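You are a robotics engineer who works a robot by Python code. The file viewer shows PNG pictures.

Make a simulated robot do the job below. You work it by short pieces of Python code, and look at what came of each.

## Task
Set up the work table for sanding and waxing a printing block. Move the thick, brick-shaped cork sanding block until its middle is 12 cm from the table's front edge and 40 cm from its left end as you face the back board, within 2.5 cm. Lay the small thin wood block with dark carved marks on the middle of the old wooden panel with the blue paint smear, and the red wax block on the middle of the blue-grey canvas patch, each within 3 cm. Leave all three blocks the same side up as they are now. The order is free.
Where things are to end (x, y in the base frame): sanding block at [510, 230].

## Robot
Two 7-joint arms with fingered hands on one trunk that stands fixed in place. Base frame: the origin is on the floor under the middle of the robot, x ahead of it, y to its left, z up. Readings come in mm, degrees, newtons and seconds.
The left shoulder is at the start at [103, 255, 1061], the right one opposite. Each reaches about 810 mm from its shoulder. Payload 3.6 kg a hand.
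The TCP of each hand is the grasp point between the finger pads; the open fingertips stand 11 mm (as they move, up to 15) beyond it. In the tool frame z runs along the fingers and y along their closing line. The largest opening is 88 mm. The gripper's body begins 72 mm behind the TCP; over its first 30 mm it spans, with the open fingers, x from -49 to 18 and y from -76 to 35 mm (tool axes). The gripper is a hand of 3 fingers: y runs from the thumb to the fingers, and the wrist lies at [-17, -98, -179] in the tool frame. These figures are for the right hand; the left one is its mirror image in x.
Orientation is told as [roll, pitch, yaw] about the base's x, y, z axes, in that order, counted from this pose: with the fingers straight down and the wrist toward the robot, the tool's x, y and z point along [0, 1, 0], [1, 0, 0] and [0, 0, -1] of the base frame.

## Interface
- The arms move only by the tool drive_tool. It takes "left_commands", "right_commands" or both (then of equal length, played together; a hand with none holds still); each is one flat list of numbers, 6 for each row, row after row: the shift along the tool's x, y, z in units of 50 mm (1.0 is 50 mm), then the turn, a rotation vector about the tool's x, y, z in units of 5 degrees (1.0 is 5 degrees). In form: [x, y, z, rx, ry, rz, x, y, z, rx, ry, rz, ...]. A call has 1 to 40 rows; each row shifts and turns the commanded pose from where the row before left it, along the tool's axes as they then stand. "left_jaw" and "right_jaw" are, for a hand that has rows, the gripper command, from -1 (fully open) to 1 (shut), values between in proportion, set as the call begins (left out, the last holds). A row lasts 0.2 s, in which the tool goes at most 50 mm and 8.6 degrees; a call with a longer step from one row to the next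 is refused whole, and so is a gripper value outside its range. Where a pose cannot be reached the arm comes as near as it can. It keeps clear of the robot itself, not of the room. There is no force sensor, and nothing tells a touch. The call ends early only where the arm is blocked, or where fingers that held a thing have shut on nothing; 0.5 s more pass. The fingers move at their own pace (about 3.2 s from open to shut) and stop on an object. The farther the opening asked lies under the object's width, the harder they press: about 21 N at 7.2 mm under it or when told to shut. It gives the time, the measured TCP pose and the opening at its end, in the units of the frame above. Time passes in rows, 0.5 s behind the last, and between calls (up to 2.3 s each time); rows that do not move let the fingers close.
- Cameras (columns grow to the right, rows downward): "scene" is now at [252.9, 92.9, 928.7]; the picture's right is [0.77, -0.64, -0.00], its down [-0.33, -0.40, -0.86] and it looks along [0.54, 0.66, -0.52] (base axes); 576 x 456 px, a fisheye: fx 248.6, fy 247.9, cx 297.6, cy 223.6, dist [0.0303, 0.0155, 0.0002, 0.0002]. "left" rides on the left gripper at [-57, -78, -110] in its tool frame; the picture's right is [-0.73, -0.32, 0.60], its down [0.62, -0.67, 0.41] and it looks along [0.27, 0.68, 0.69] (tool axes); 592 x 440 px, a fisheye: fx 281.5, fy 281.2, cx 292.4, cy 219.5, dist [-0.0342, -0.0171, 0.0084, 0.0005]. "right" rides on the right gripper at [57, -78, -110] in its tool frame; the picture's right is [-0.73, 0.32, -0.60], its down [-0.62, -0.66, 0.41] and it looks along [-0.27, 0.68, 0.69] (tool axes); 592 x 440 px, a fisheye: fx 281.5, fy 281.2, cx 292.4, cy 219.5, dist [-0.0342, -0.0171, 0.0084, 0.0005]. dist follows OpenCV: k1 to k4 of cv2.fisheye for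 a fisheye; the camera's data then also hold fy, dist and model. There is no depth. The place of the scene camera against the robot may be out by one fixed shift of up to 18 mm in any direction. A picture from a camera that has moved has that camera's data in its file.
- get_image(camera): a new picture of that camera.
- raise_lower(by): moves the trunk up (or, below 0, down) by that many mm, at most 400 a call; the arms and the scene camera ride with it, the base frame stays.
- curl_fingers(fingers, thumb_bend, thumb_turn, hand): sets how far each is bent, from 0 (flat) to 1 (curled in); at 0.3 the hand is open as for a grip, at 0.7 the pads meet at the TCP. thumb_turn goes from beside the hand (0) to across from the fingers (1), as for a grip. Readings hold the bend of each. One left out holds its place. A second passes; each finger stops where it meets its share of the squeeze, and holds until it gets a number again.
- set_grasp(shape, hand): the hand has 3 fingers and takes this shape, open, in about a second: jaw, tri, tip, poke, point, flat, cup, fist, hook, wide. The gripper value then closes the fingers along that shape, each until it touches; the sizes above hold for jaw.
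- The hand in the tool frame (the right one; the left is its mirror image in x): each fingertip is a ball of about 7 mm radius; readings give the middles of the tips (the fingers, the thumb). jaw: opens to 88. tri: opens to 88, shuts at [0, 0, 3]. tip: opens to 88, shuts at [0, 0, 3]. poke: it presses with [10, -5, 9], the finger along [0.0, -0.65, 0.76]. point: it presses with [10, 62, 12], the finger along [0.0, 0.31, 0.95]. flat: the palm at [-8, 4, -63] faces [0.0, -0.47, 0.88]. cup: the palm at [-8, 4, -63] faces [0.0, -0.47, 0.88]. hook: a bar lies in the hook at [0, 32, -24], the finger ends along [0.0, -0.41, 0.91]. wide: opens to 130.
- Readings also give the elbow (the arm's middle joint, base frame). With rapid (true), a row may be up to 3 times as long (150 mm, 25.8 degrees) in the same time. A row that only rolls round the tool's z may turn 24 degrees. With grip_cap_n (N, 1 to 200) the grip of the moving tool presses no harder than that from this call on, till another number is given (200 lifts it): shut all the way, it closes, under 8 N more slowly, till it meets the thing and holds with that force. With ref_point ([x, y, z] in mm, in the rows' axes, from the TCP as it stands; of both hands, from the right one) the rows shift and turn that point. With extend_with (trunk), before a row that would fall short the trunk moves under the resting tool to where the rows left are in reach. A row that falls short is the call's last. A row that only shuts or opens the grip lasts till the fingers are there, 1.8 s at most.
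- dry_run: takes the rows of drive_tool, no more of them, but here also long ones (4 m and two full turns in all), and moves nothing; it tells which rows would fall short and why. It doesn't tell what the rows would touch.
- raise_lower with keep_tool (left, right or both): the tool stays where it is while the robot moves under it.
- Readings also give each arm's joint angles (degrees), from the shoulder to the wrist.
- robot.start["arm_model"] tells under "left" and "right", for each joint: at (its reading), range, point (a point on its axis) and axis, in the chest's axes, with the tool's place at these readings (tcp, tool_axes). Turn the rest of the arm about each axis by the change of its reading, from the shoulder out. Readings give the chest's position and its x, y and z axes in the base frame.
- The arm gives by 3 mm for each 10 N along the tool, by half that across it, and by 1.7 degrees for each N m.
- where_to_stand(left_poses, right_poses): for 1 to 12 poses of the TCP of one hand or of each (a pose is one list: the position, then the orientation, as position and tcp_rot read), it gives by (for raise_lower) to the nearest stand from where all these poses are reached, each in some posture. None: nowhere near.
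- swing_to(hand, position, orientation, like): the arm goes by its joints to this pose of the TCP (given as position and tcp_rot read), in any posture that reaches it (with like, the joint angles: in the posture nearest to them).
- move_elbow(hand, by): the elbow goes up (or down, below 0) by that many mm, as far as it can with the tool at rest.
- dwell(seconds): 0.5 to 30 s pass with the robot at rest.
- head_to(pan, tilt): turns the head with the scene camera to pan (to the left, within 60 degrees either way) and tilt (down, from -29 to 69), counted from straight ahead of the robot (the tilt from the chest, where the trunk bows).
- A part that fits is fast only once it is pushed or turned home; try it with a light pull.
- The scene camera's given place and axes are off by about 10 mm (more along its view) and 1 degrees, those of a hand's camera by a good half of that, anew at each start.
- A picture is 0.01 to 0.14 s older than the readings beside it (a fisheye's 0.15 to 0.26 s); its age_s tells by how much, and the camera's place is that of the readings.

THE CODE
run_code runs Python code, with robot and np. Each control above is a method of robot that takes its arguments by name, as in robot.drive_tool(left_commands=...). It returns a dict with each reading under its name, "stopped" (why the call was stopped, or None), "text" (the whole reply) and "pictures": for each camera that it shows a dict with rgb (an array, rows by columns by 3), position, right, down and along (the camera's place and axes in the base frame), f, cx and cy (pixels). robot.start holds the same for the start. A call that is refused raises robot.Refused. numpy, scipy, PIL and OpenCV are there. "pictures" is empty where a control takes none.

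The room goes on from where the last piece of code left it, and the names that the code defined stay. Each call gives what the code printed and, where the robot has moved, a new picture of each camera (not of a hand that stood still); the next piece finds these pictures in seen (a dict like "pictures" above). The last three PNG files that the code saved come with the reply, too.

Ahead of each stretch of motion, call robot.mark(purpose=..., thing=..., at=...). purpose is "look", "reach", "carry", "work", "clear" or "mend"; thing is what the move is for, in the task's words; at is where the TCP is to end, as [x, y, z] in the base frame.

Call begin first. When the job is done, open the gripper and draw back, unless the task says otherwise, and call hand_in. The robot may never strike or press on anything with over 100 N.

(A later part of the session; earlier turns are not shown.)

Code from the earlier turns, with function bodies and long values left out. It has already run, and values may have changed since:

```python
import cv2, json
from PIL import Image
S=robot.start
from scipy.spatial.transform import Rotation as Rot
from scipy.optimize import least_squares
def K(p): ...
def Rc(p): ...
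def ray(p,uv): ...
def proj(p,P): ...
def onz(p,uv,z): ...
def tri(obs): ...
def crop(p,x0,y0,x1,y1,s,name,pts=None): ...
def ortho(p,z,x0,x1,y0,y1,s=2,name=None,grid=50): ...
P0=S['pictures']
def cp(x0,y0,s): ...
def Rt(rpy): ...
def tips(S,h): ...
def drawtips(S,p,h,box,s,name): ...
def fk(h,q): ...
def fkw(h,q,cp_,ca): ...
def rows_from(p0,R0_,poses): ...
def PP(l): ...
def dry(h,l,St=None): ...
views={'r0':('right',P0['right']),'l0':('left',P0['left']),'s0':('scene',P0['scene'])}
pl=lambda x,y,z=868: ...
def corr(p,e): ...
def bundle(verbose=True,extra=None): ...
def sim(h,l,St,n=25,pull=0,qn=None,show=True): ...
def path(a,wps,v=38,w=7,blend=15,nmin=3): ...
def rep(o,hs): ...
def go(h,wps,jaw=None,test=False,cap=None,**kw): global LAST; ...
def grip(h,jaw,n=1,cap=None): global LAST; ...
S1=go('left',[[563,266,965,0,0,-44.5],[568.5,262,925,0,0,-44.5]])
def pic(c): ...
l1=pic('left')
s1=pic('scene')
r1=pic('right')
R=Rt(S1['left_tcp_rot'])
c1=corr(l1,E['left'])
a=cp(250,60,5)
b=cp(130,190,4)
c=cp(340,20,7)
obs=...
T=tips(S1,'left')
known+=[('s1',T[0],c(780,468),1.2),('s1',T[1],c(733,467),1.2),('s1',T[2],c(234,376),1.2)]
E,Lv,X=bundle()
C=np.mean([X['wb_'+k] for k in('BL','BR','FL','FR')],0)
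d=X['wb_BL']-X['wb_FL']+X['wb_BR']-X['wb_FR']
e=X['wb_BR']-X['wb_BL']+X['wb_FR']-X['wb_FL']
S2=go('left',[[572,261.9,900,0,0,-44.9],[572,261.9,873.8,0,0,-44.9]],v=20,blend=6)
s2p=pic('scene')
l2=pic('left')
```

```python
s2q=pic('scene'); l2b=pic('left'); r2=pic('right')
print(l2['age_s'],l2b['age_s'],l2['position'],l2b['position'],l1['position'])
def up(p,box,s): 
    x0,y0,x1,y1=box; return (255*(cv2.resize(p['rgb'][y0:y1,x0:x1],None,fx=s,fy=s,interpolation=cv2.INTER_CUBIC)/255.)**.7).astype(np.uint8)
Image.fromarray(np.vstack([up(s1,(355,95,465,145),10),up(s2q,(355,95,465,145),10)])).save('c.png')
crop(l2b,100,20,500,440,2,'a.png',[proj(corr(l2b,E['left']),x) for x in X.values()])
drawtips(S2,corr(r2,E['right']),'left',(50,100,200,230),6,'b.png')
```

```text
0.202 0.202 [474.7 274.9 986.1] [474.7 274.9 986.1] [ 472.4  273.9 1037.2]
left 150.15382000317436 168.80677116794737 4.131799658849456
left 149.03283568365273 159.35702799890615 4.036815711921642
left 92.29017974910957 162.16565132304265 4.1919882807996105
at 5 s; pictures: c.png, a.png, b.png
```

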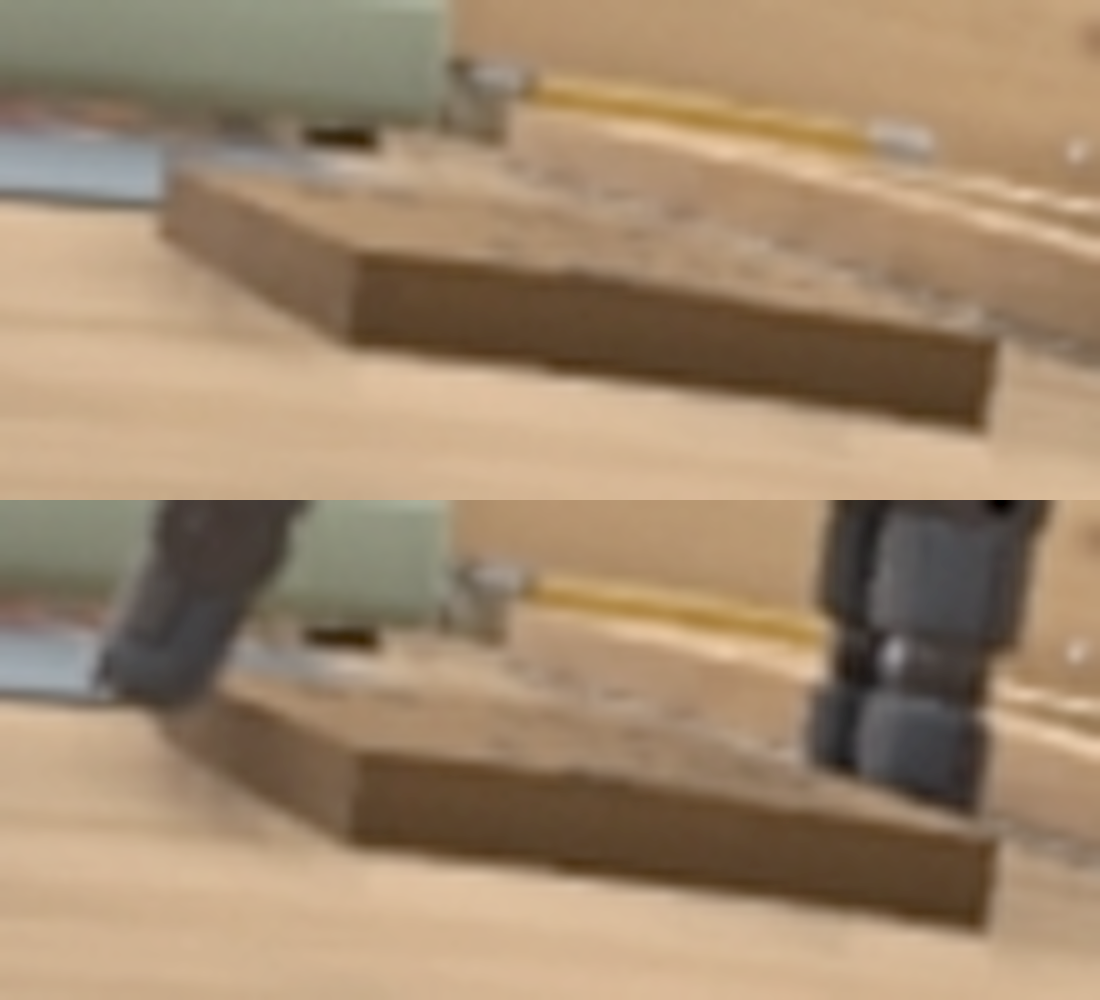

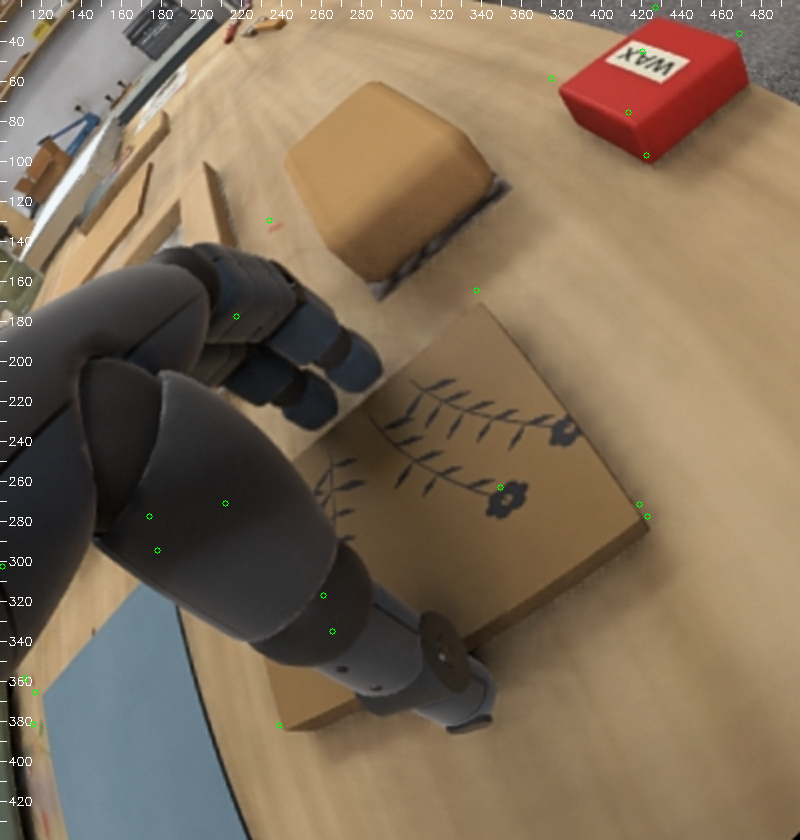

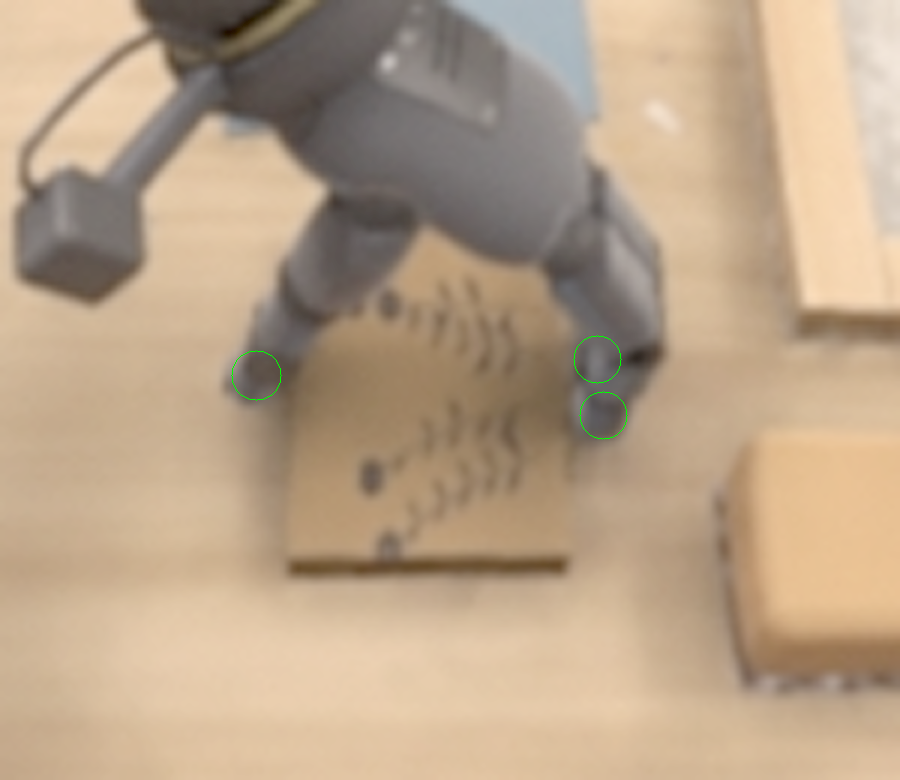

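```python
a3=cp(200,130,3); a2=cp(100,20,2)
o2={'wb_FR':a3(421,122),'wb_FL':a3(662,443),'wb_FLb':a3(675,463),'dot3':a3(460,419),'wb_BL':a3(126,766),'red':a2(276,227),'wx_lab':a2(647,62),'cv_BR':a2(42,696),'red2':a2(31,686),'green':a2(39,729)}
def pnp(p,o,X,tcp):
    def mk(e):
        R=Rot.from_rotvec(np.radians(e[3:])).as_matrix(); q=dict(p); q['position']=tcp+e[:3]+R@(p['position']-tcp); q['right'],q['down'],q['along']=(R@Rc(p)).T; return q
    so=least_squares(lambda e:np.concatenate([proj(mk(e),X[k])-v for k,v in o.items()]),np.zeros(6))
    print('delta',so.x.round(2),'res',so.fun.round(1)); return mk(so.x)
pnp(corr(l2b,E['left']),o2,X,np.array(S2['left_position']))
o=robot.get_image(camera='left'); print(o['text'])
for St in(S,S1,S2):
    p,R,_=fkw('left',St['left_joint angles'],np.array(St['chest position']),St['chest axes']); print(p.round(1),St['left_position'],R.T@(St['left_position']-p))
```

```text
delta [ 0.38 -1.81  2.89 -0.37 -0.63 -0.02] res [ 0.3  0.   0.2  0.5  0.2 -0.5 -0.7 -0.2  0.7  0.6 -0.1  1.  -0.4 -0.4
 -0.4  0.4  0.  -1.6 -0.1 -0.1]
taken
[ 343.9  436.3 1127.6] [349.1, 438.8, 1124.5] [2.49762843 5.21292248 3.0930309 ]
[563.9 259.5 930.2] [567.9, 259.8, 926.3] [3.00529608 2.65121448 3.89319536]
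[567.  259.3 879.8] [571.3, 259.1, 876.8] [2.92229936 3.1784881  3.04436351]
at 5 s; pictures: none, as the robot has not moved
```

```python
S3=robot.dwell(seconds=0.5); rep(S3,['left'])
s3=pic('scene'); l3=pic('left'); print(l3['position'],l3['age_s'])
def track(pa,pb,uvs,win=15):
    A=cv2.cvtColor(pa['rgb'],cv2.COLOR_RGB2GRAY);B=cv2.cvtColor(pb['rgb'],cv2.COLOR_RGB2GRAY)
    u=np.array(uvs,np.float32).reshape(-1,1,2); v,st,_=cv2.calcOpticalFlowPyrLK(A,B,u,None,winSize=(win,win),maxLevel=2); return v.reshape(-1,2).astype(float)
t=track(l2b,l3,list(o2.values())); print((t-np.array(list(o2.values()))).round(1).tolist())
far=[(45,168),(75,70),(110,25),(130,10),(80,130)]
print('far',(track(l1,l3,far,21)-far).round(1).tolist(), 'pred',[(proj(l3,l1['position']+3000*ray(l1,u))-u).round(1).tolist() for u in far])
Image.fromarray(np.vstack([up(s2q,(355,95,465,145),10),up(s3,(355,95,465,145),10)])).save('c.png')
```

```text
t 5.6 stopped None chest [88.0, 2.1, 1064.9]
left cmd [572.  261.9 873.8   0.    0.  -44.9] 
   position=[571.4, 259.1, 877.0] tcp_rot=[-0.1, 0.1, -45.0] gripper_width=87.9 bend=[0.3, 0.3, 0.97] fingertips=[[-9.7, 51.7, 3.2], [9.8, 50.8, 3.8], [0.0, -51.1, 1.9]] joint angles=[-41.3, 128.3, 40.1, 104.3, 114.2, -29.7, -10.3] elbow=[284.7, 490.7, 1161.9]
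[474.7 275.  986.2] 0.211
[[-2.2, -0.4], [-0.7, 1.0], [-0.8, 0.9], [-1.2, 0.5], [-1.4, 0.9], [-0.6, -0.3], [-0.6, -1.0], [-0.7, 0.2], [-0.8, 0.7], [-0.8, 0.4]]
far [[-3.8, 0.9], [-4.4, 0.3], [-4.7, -0.1], [-4.6, -0.4], [-4.3, 0.3]] pred [[-5.3, -0.2], [-5.2, -0.4], [-5.3, -0.6], [-5.3, -0.7], [-5.4, -0.3]]
at 6 s; pictures: scene, c.png
```

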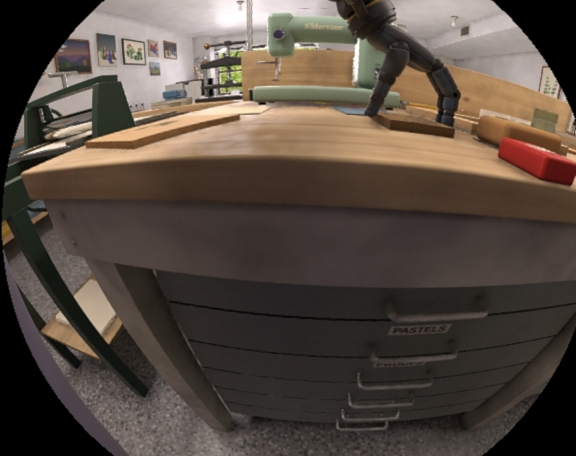

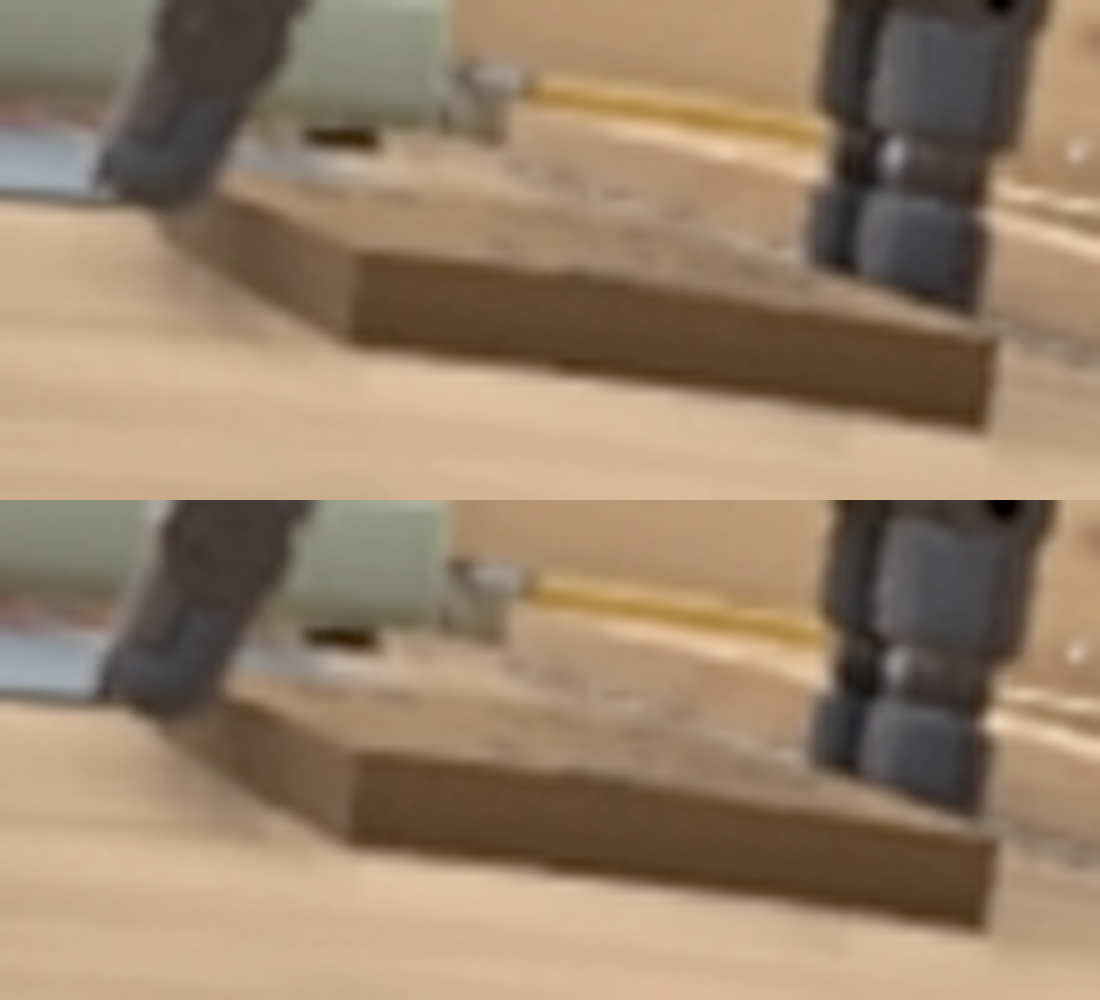

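```python
o3=dict(zip(o2.keys(),t)); q3=pnp(corr(l3,E['left']),o3,X,np.array(S3['left_position']))
cs=corr(s3,E['scene']); T=tips(S3,'left'); print(T.round(1))
def zat(p,uv,xy):
    d=ray(p,uv); o=p['position']; k=((np.array(xy)-o[:2])@d[:2])/(d[:2]@d[:2]); return (o+k*d).round(1)
print('thumb bottom',zat(cs,(370.5,116.2),T[2][:2]))
print('FL top',zat(cs,(355+35.8-.5,95+25.1-.5),X['wb_FL'][:2]),'FL bottom',zat(cs,(355+35-.5,95+34.4-.5),X['wb_FL'][:2]))
T1=tips(S1,'left'); cs1=corr(s1,E['scene'])
print('S1',T1.round(1),zat(cs1,c(228,413),T1[2][:2]),zat(cs1,c(780,505),T1[0][:2]),zat(cs1,c(730,499),T1[1][:2]))
print('glint',zat(cs1,c(756,385),T1[0][:2]),zat(cs,(355+89.4-.5,95+16.4-.5),T[0][:2]))
crop(s3,355,95,465,145,10,'c.png',[proj(cs,[*T[i][:2],z]) for i in(0,2) for z in(863,873.5)])
```

```text
delta [ 0.39 -2.59  1.63 -0.29 -0.64 -0.04] res [ 1.2  0.2  0.1  0.4  0.2 -0.7 -0.9 -0.1  0.4  0.6 -0.6  1.1 -0.5 -0.4
 -0.4  0.5  0.2 -1.9  0.1 -0.1]
[[601.1 215.7 873.7]
 [614.2 230.1 873.1]
 [535.3 295.2 875.2]]
thumb bottom [535.  295.6 870.3]
FL top [505.2 249.5 873.5] FL bottom [505.3 249.3 863.1]
S1 [[598.  216.7 923. ]
 [611.  231.3 922.4]
 [531.4 295.6 924.5]] [531.6 295.2 918.7] [598.2 216.3 916.6] [611.3 230.5 917. ]
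glint [596.  222.9 937.8] [598.9 222.4 890.1]
at 6 s; pictures: c.png
```

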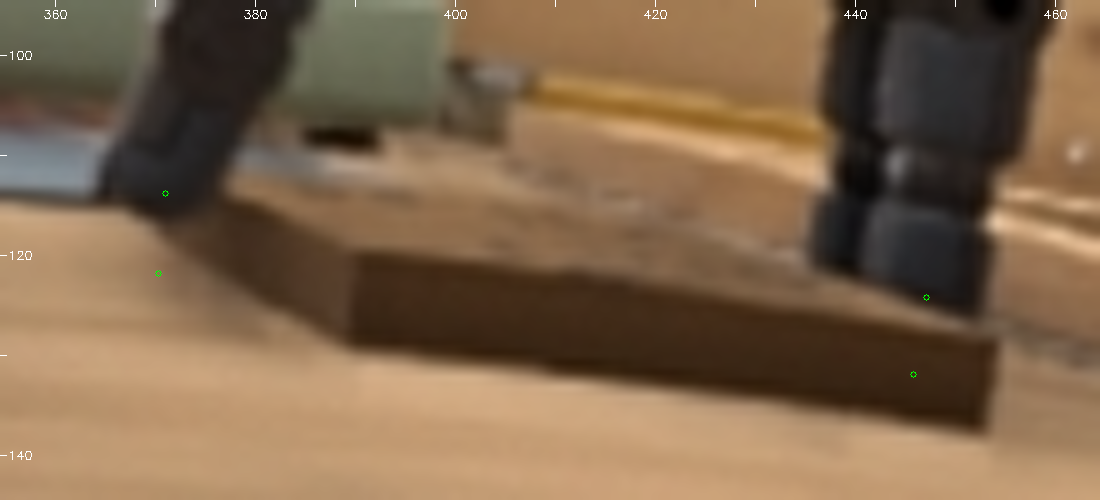

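```python
S4=go('left',[[571.6,262.6,868.6,0,0,-44.9]],v=20)
s4=pic('scene'); l4=pic('left'); cs=corr(s4,E['scene']); T=tips(S4,'left')
crop(s4,355,95,465,145,10,'c.png',[proj(cs,[*T[i][:2],z]) for i in(0,2) for z in(863,873.5)])
t4=track(l3,l4,t); pnp(corr(l4,E['left']),dict(zip(o2.keys(),t4)),X,np.array(S4['left_position'])); print(l4['position'])
```

```text
t 6.8 stopped None chest [87.9, 2.1, 1064.9]
left cmd [571.6 262.6 868.6   0.    0.  -44.9] 
   position=[568.7, 261.8, 871.4] tcp_rot=[-0.1, 0.1, -45.0] gripper_width=87.9 bend=[0.3, 0.3, 0.97] fingertips=[[-9.7, 51.7, 3.2], [9.8, 50.8, 3.8], [0.0, -51.1, 1.9]] joint angles=[-41.9, 128.2, 39.8, 104.4, 113.7, -28.9, -10.4] elbow=[285.9, 490.0, 1165.0]
delta [-0.24 -2.23  2.18 -0.22 -0.54  0.13] res [ 1.3  0.3 -0.1  0.3  0.6 -0.6 -0.8 -0.1  0.1  0.4 -1.1  1.3 -0.2 -0.4
 -0.4  0.3  0.1 -0.7  0.3 -1.1]
[473.7 275.9 980.1]
at 7 s; pictures: scene, left, c.png
```

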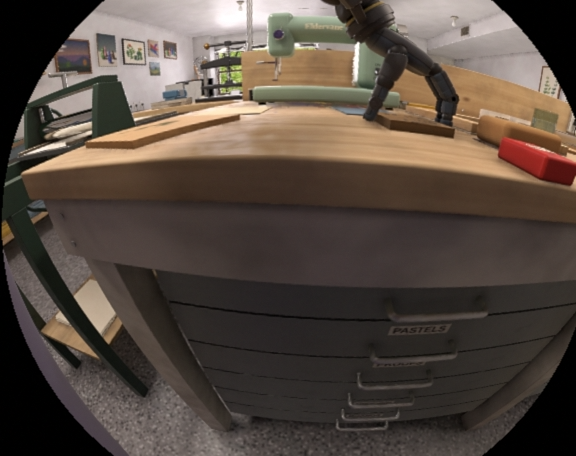

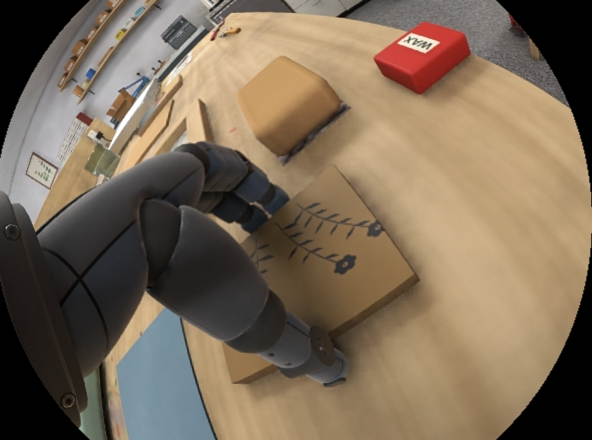

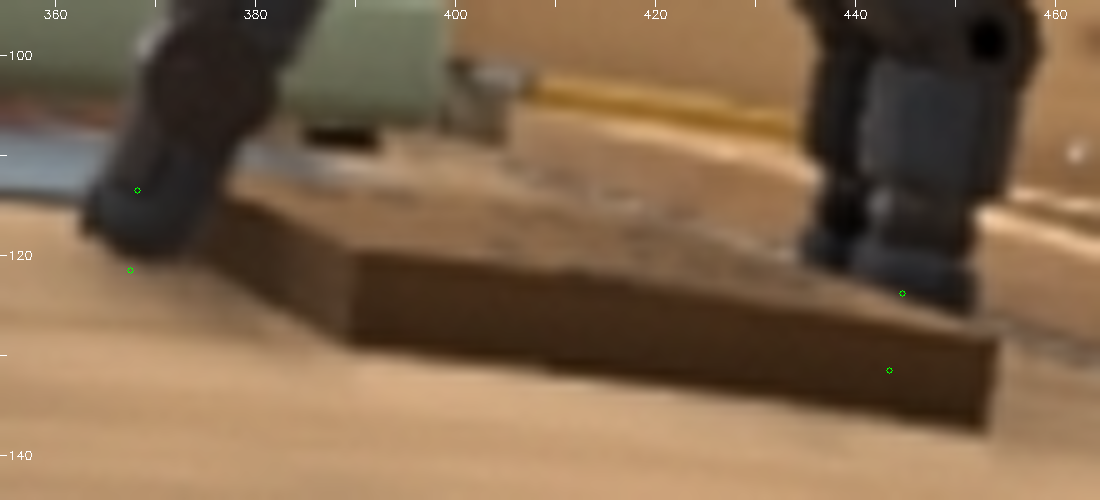

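```python
S5=grip('left',1,cap=14)
s5=pic('scene'); l5=pic('left')
crop(s5,355,85,465,145,10,'c.png')
```

```text
t 8.1 stopped None chest [87.8, 2.1, 1064.9]
left cmd [571.6 262.6 868.6   0.    0.  -44.9] 
   position=[568.8, 261.9, 871.7] tcp_rot=[-0.1, 0.1, -45.0] gripper_width=76.1 bend=[0.35, 0.36, 0.98] fingertips=[[-10.6, 45.6, 5.0], [10.1, 45.9, 4.7], [-0.2, -44.4, 2.8]] joint angles=[-41.9, 128.2, 39.8, 104.4, 113.7, -29.0, -10.4] elbow=[285.9, 490.0, 1165.0]
at 8 s; pictures: scene, left, c.png
```

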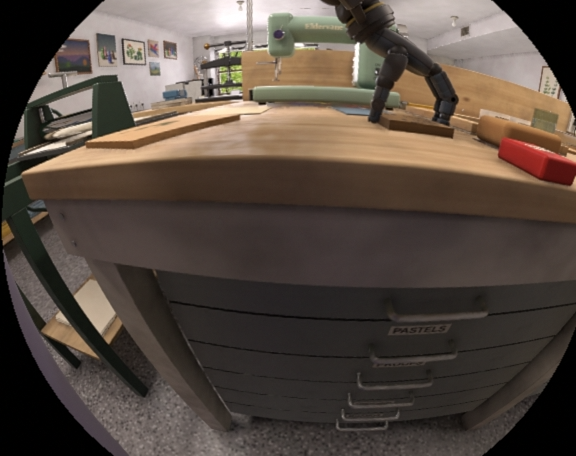

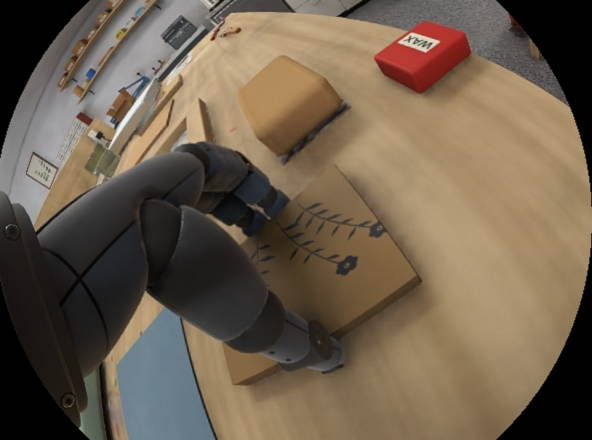

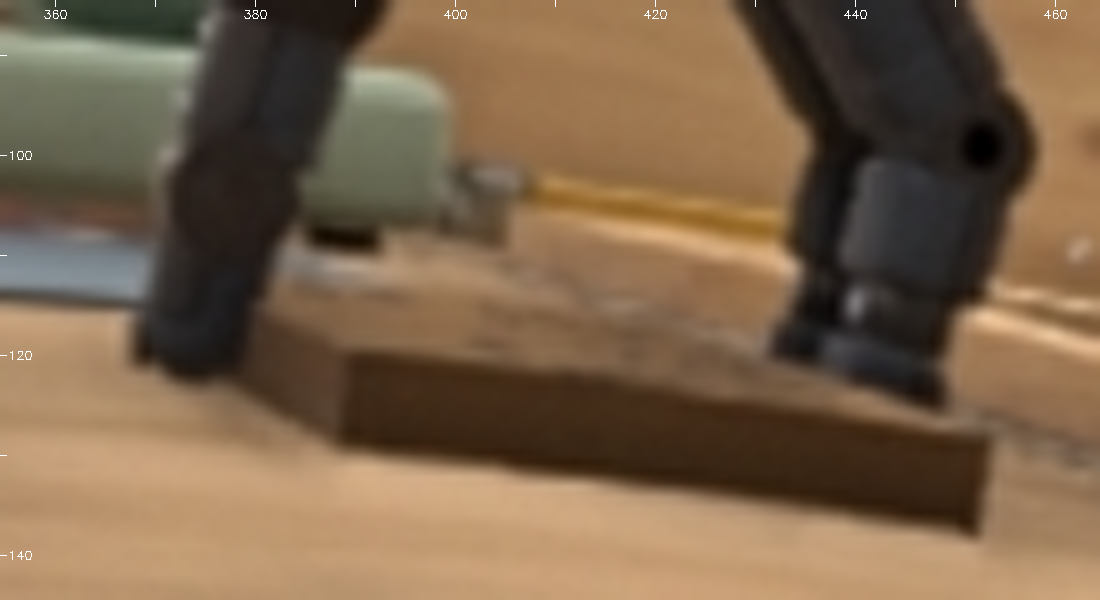

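```python
cs0=corr(P0['scene'],E['scene'])
print('press feet',onz(cs0,(145,395),0).round(),onz(cs0,(78,366),0).round(),'table leg',onz(cs0,(228,430),0).round())
for y in(-45,-55,-64):
    sim('left',[[571,262,915,0,0,-45],[317,436,915,0,0,y],[317,436,876,0,0,y]],S5)
```

```text
press feet [  1. 675.   0.] [-267.  948.    0.] table leg [213. 402.   0.]
[571, 262, 915, 0, 0, -45] q [-38. 128.  43. 103. 118. -35. -12.] elbow [ 278.  490. 1175.] zmin 1165 err 0.0
[317, 436, 915, 0, 0, -45] q [-17.  53.  63. 130. 101. -98. -27.] elbow [ 35. 521. 912.] zmin 912 err 0.0
[317, 436, 876, 0, 0, -45] q [-19.  49.  59. 131.  96. -96. -32.] elbow [ 19. 506. 894.] zmin 894 err 0.0
[571, 262, 915, 0, 0, -45] q [-38. 128.  43. 103. 118. -35. -12.] elbow [ 278.  490. 1175.] zmin 1165 err 0.0
[317, 436, 915, 0, 0, -55] q [-18.  57.  62. 127. 106. -99. -36.] elbow [ 39. 530. 925.] zmin 925 err 0.0
[317, 436, 876, 0, 0, -55] q [-20.  52.  58. 127. 101. -96. -41.] elbow [ 25. 517. 909.] zmin 909 err 0.0
[571, 262, 915, 0, 0, -45] q [-38. 128.  43. 103. 118. -35. -12.] elbow [ 278.  490. 1175.] zmin 1165 err 0.0
[317, 436, 915, 0, 0, -64] q [-19.  60.  60. 124. 110. -99. -44.] elbow [ 45. 537. 939.] zmin 939 err 0.0
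[317, 436, 876, 0, 0, -64] q [-21.  56.  56. 124. 105. -96. -49.] elbow [ 31. 527. 923.] zmin 923 err 0.0
at 8 s; pictures: none, as the robot has not moved
```

```python
crop(P0['scene'],0,50,200,420,3,'c.png',[proj(cs0,[1,675,z]) for z in range(0,1101,100)]+[proj(cs0,[31,527,923])])
cl0=corr(P0['left'],E['left'])
crop(P0['left'],60,290,360,440,4,'b.png')
```

```text
at 8 s; pictures: c.png, b.png
```

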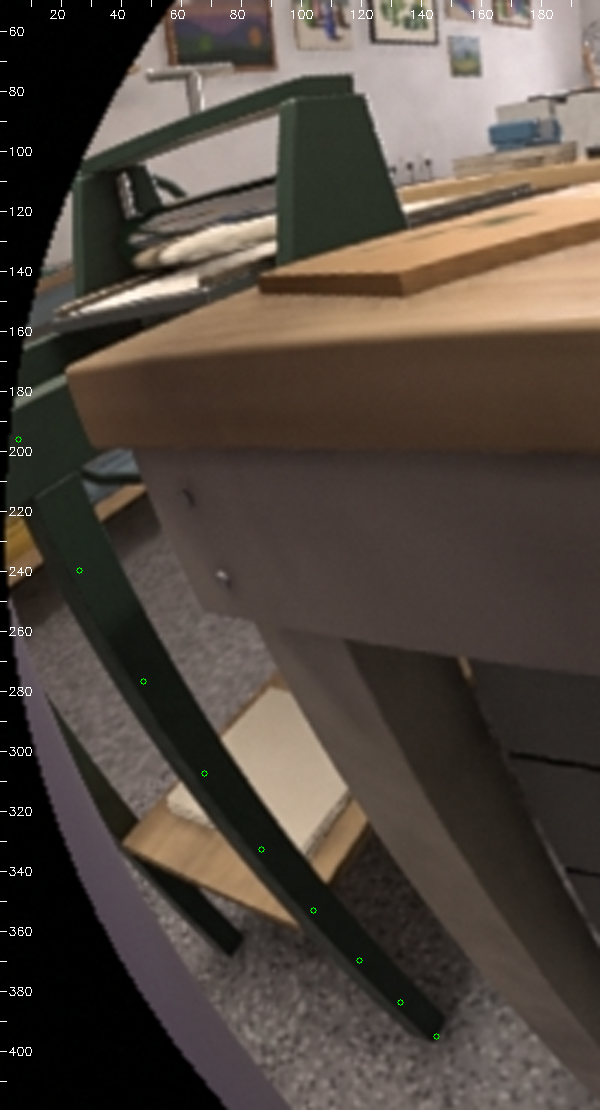

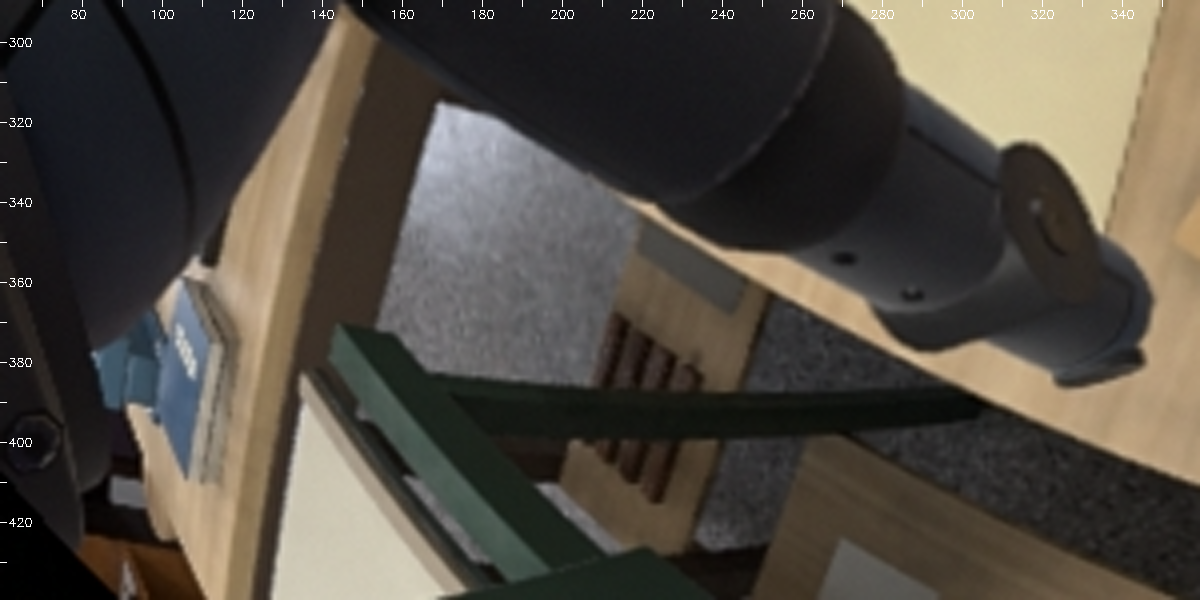

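```python
robot.mark(purpose='carry',thing='small thin wood block with dark carved marks',at=[317,435,879])
S6=go('left',[[571,263,918,0,0,-45],[317,435.5,925,0,0,-64],[317,435.5,897,0,0,-64]],v=28)
s6=pic('scene'); l6=pic('left'); cs=corr(s6,E['scene'])
crop(s6,70,60,260,160,6,'c.png',[proj(cs,X['pn_'+k]) for k in 'ABCD'])
```

```text
t 11.9 stopped None chest [86.7, 2.4, 1065.0]
left cmd [317.  435.5 897.    0.    0.  -64. ] 
   position=[313.8, 433.6, 899.8] tcp_rot=[-0.3, 0.0, -64.1] gripper_width=76.8 bend=[0.35, 0.36, 0.98] fingertips=[[-10.6, 45.6, 5.0], [10.1, 45.9, 4.7], [-0.2, -44.4, 2.8]] joint angles=[-18.9, 57.2, 59.2, 125.4, 108.6, -99.6, -44.8] elbow=[37.5, 528.6, 929.9]
at 12 s; pictures: scene, left, c.png
```

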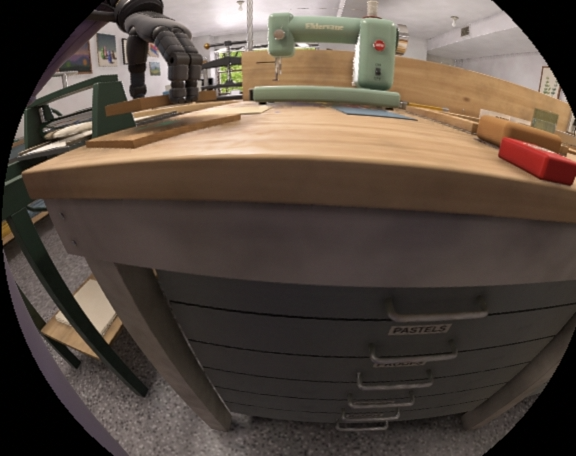

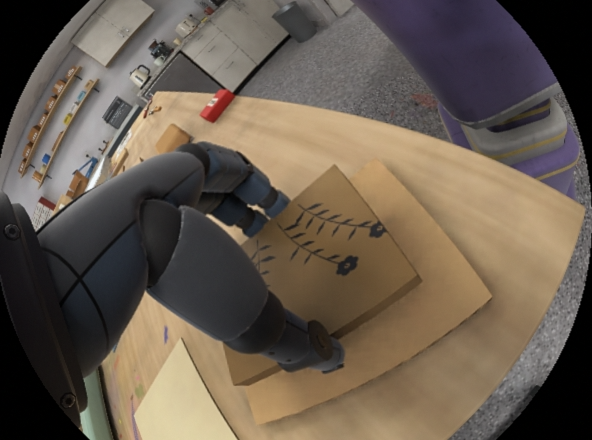

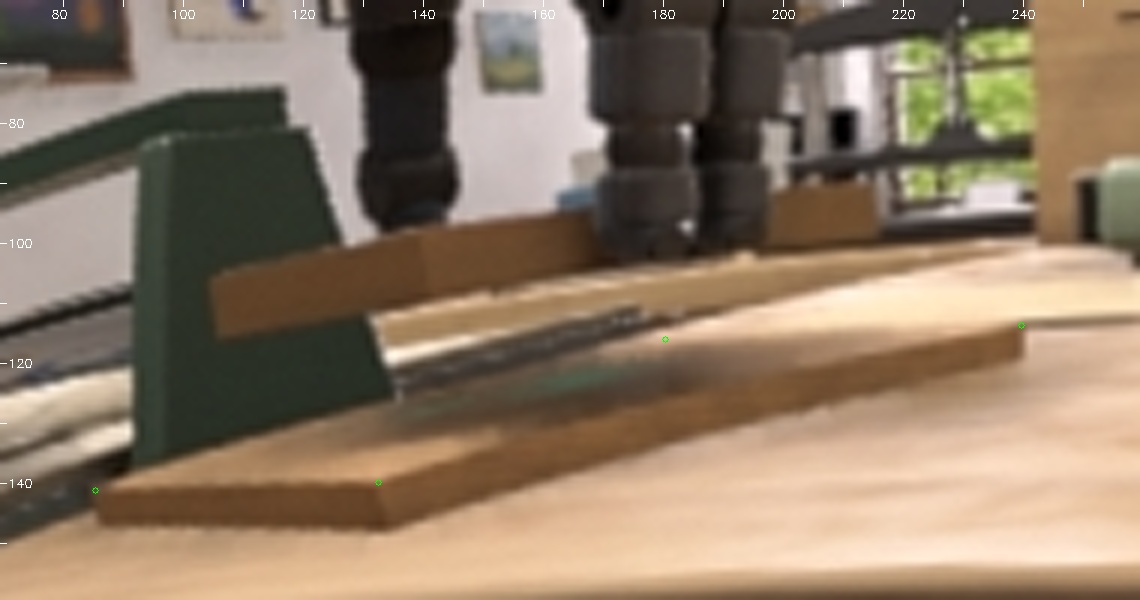

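```python
c6=cp(70,60,6); cl6=corr(l6,E['left'])
pn={'A':(492,297),'B':(376,159),'D':(256,425)}
for k,v in pn.items(): print(k,onz(cl6,v,869.6).round(1),X['pn_'+k].round(1))
for k,u,v in(('FL',(415.5,274),c6(211,277)),('FR',(334.5,164),c6(422,233)),('FLb',(421,281),c6(217,341))):
    print(k,tri([(cl6,np.array(u)),(cs,v)]))
Bk=np.array([onz(cl6,u,902) for u in((334.5,164),(233.5,384.5))]); print(Bk,Bk.mean(0), (onz(cl6,pn['B'],869.6)+onz(cl6,pn['D'],869.6))/2)
```

```text
A [219.8 458.9 869.6] [219.6 453.8 869.7]
B [269.3 356.4 869.6] [271.4 346.8 869.5]
D [357.8 524.8 869.6] [362.1 522.1 869.6]
FL (array([250.93829731, 449.22907291, 905.33281606]), [array([-0.4,  0.1]), array([-0.2,  0.1])])
FR (array([285.45191594, 379.11252238, 903.47263291]), [array([-2.9, -0.2]), array([-1.3,  1.1])])
FLb (array([250.55847132, 448.85654099, 892.80481064]), [array([ 1. , -0.2]), array([ 0.3, -0.1])])
[[284.42748929 378.64559835 902.        ]
 [345.41888326 494.46623825 902.        ]] [314.92318628 436.5559183  902.        ] [313.58398437 440.61992111 869.6       ]
at 12 s; pictures: none, as the robot has not moved
```

```python
S7=go('left',[[317.5,436.5,875.2,0,0,-64]],v=12)
s7=pic('scene'); crop(s7,70,60,260,160,6,'c.png')
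```

```text
t 13.0 stopped None chest [86.4, 2.2, 1065.1]
left cmd [317.5 436.5 875.2   0.    0.  -64. ] 
   position=[314.2, 434.9, 879.5] tcp_rot=[-0.3, -0.1, -64.1] gripper_width=76.8 bend=[0.35, 0.36, 0.98] fingertips=[[-9.9, 45.0, 4.0], [10.1, 45.9, 4.7], [-0.2, -44.4, 2.8]] joint angles=[-19.7, 55.1, 56.9, 125.1, 105.9, -98.3, -47.7] elbow=[30.4, 525.1, 915.0]
at 13 s; pictures: scene, left, c.png
```

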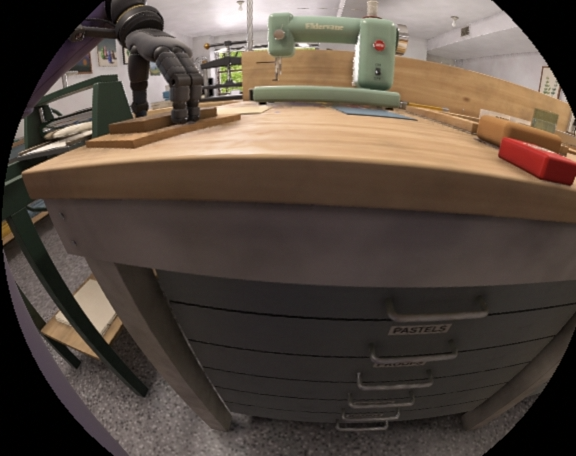

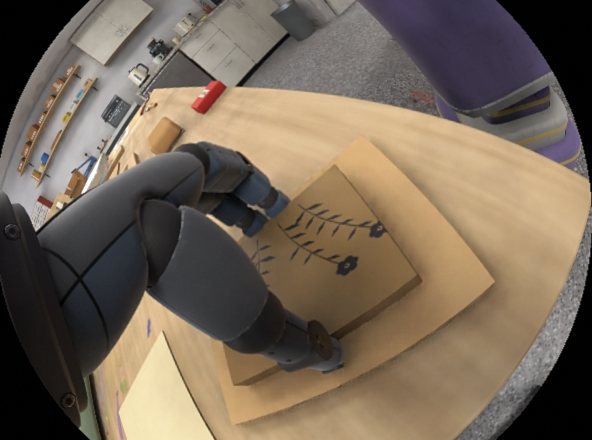

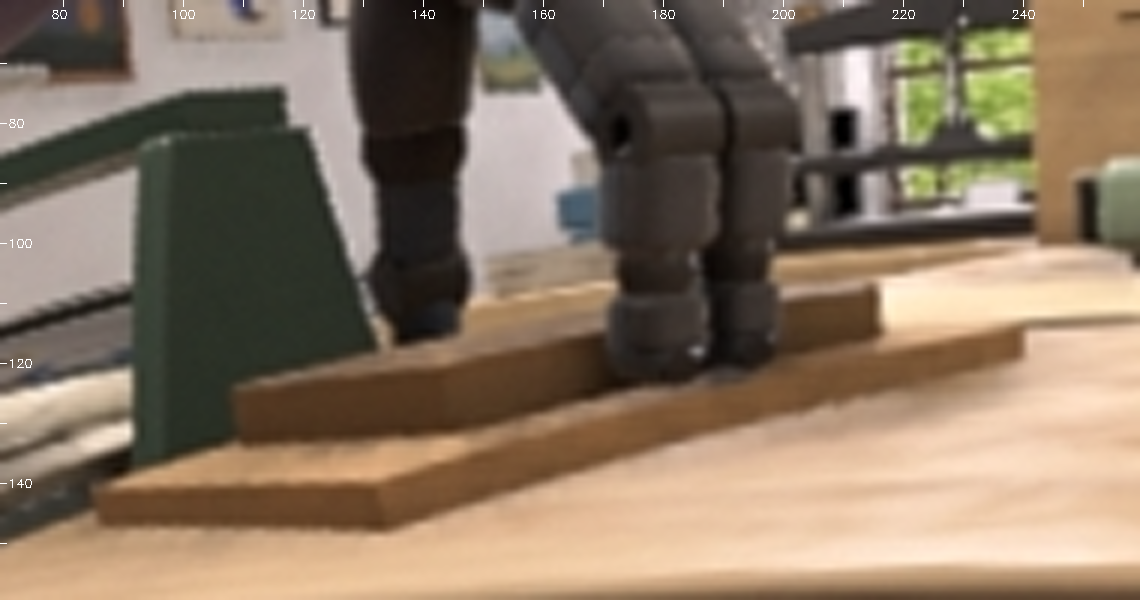

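```python
sim('left',[[317.5,436.5,935,0,0,-64],[511,102,940,0,0,-46],[511,102,875,0,0,-46],[511,102,930,0,0,-46],[688,401,930,0,0,-38],[688,401,876,0,0,-38]],S7)
robot.mark(purpose='clear',thing='small thin wood block with dark carved marks',at=[317,436,925])
S8=grip('left',-1)
```

```text
[317.5, 436.5, 935, 0, 0, -64] q [ -17.   62.   61.  123.  112. -101.  -42.] elbow [ 54. 542. 947.] zmin 920 err 0.0
[511, 102, 940, 0, 0, -46] q [-34. 147.  47. 117.  97. -29.  33.] elbow [ 313.  408. 1236.] zmin 952 err 0.0
[511, 102, 875, 0, 0, -46] q [-43. 147.  47. 118.  76. -27.  47.] elbow [ 340.  407. 1199.] zmin 1199 err 0.5
[511, 102, 930, 0, 0, -46] q [-37. 146.  50. 117.  92. -31.  35.] elbow [ 320.  413. 1223.] zmin 1200 err 0.0
[688, 401, 930, 0, 0, -38] q [-61. 134.  64.  52. 132. -57. -43.] elbow [ 332.  461. 1117.] zmin 1117 err 0.0
[688, 401, 876, 0, 0, -38] q [-66. 134.  64.  53. 133. -52. -46.] elbow [ 334.  463. 1096.] zmin 1096 err 5.6
t 18.2 stopped None chest [86.5, 2.2, 1065.0]
left cmd [317.5 436.5 875.2   0.    0.  -64. ] 
   position=[314.9, 434.7, 878.0] tcp_rot=[-0.3, -0.1, -64.1] gripper_width=82.1 bend=[0.31, 0.36, 0.98] fingertips=[[-10.0, 51.2, 4.2], [10.0, 50.9, 4.2], [0.0, -50.2, 1.0]] joint angles=[-19.6, 55.0, 56.8, 125.1, 105.9, -98.2, -47.8] elbow=[29.2, 522.6, 917.9]
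at 18 s; pictures: scene, left
```

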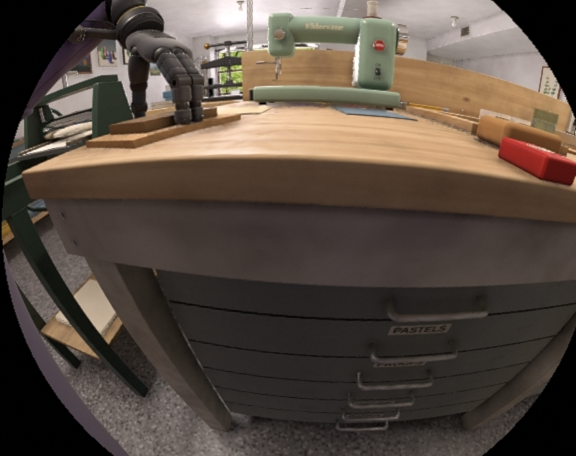

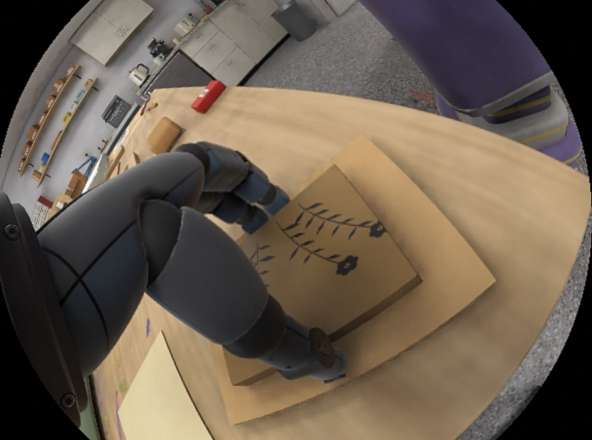

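```python
S9=go('left',[[317.5,436.5,925,0,0,-64]],v=28)
l9=pic('left'); s9=pic('scene'); crop(s9,70,60,260,160,6,'c.png')
```

```text
t 21.6 stopped None chest [86.7, 2.3, 1065.0]
left cmd [317.5 436.5 925.    0.    0.  -64. ] 
   position=[316.1, 435.0, 926.2] tcp_rot=[-0.3, 0.1, -64.1] gripper_width=87.4 bend=[0.3, 0.3, 0.97] fingertips=[[-10.0, 51.3, 3.3], [9.8, 51.1, 2.5], [-0.1, -50.3, 0.6]] joint angles=[-16.8, 60.3, 61.5, 124.3, 112.0, -101.7, -41.8] elbow=[50.5, 538.7, 938.2]
at 22 s; pictures: scene, left, c.png
```

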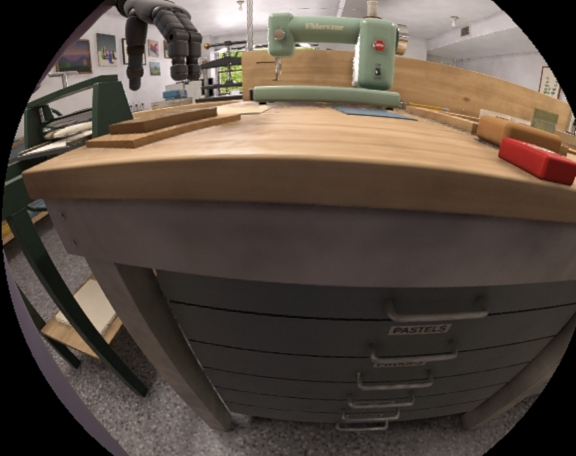

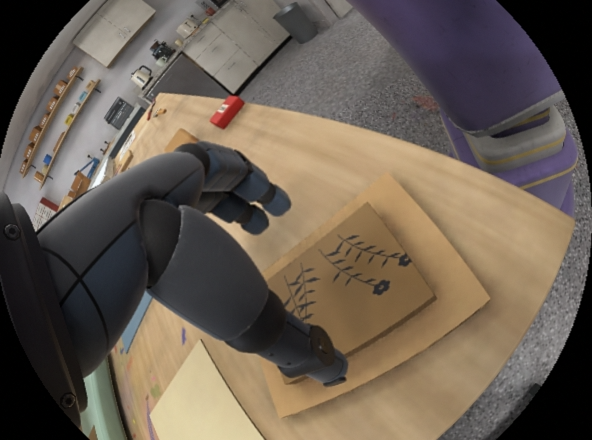

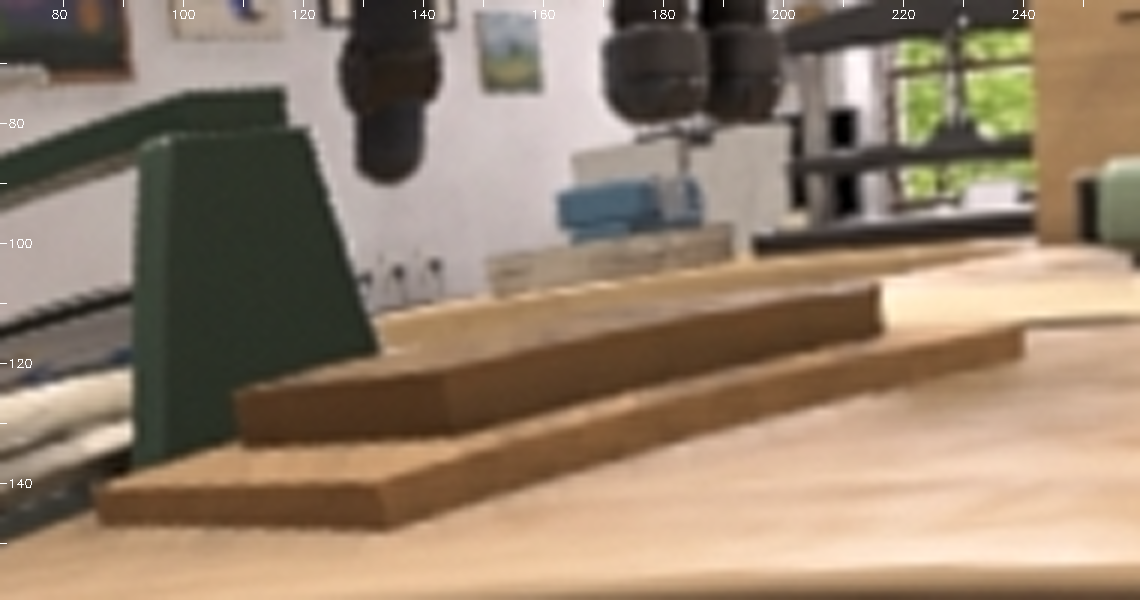

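```python
d=dry('left',[[511,102,935,0,0,-46],[511,102,875,0,0,-46],[511,102,930,0,0,-46],[689,402,930,0,0,-38],[689,402,876,0,0,-38]],S9)['text']; print(d)
if 'every row' in d:
    robot.mark(purpose='reach',thing='red wax block',at=[509.5,100,878])
    S10=go('left',[[507,108,950,0,0,-46],[511,102,915,0,0,-46]],jaw=-0.5,v=32)
    l10=pic('left'); r10=pic('right'); s10=pic('scene')
    drawtips(S10,corr(r10,E['right']),'left',(110,180,250,310),6,'b.png')
    crop(l10,230,170,430,400,4,'a.png',[proj(corr(l10,E['left']),x) for x in X.values()])
```

```text
every row is in reach
left fingertips at the last pose, as now bent (base frame): [[723.0, 363.0, 875.0], [735.0, 379.0, 876.0], [648.0, 434.0, 877.0]]
t 25.1 stopped None chest [88.9, 0.9, 1063.9]
left cmd [511. 102. 915.   0.   0. -46.] 
   position=[510.6, 100.5, 917.2] tcp_rot=[-0.3, 0.3, -45.9] gripper_width=67.2 bend=[0.4, 0.4, 0.99] fingertips=[[-9.3, 39.8, 4.4], [10.0, 40.6, 4.3], [-0.6, -40.5, 3.0]] joint angles=[-43.2, 142.3, 56.7, 118.7, 86.0, -36.8, 38.4] elbow=[329.5, 426.6, 1196.6]
left 205.43715254955606 249.38412276562542 4.958450552970279
left 203.31598917001665 236.47909925676714 4.884928723251595
left 149.9960652245494 246.27012203264908 5.270799032289243
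at 25 s; pictures: scene, left, b.png, a.png
```

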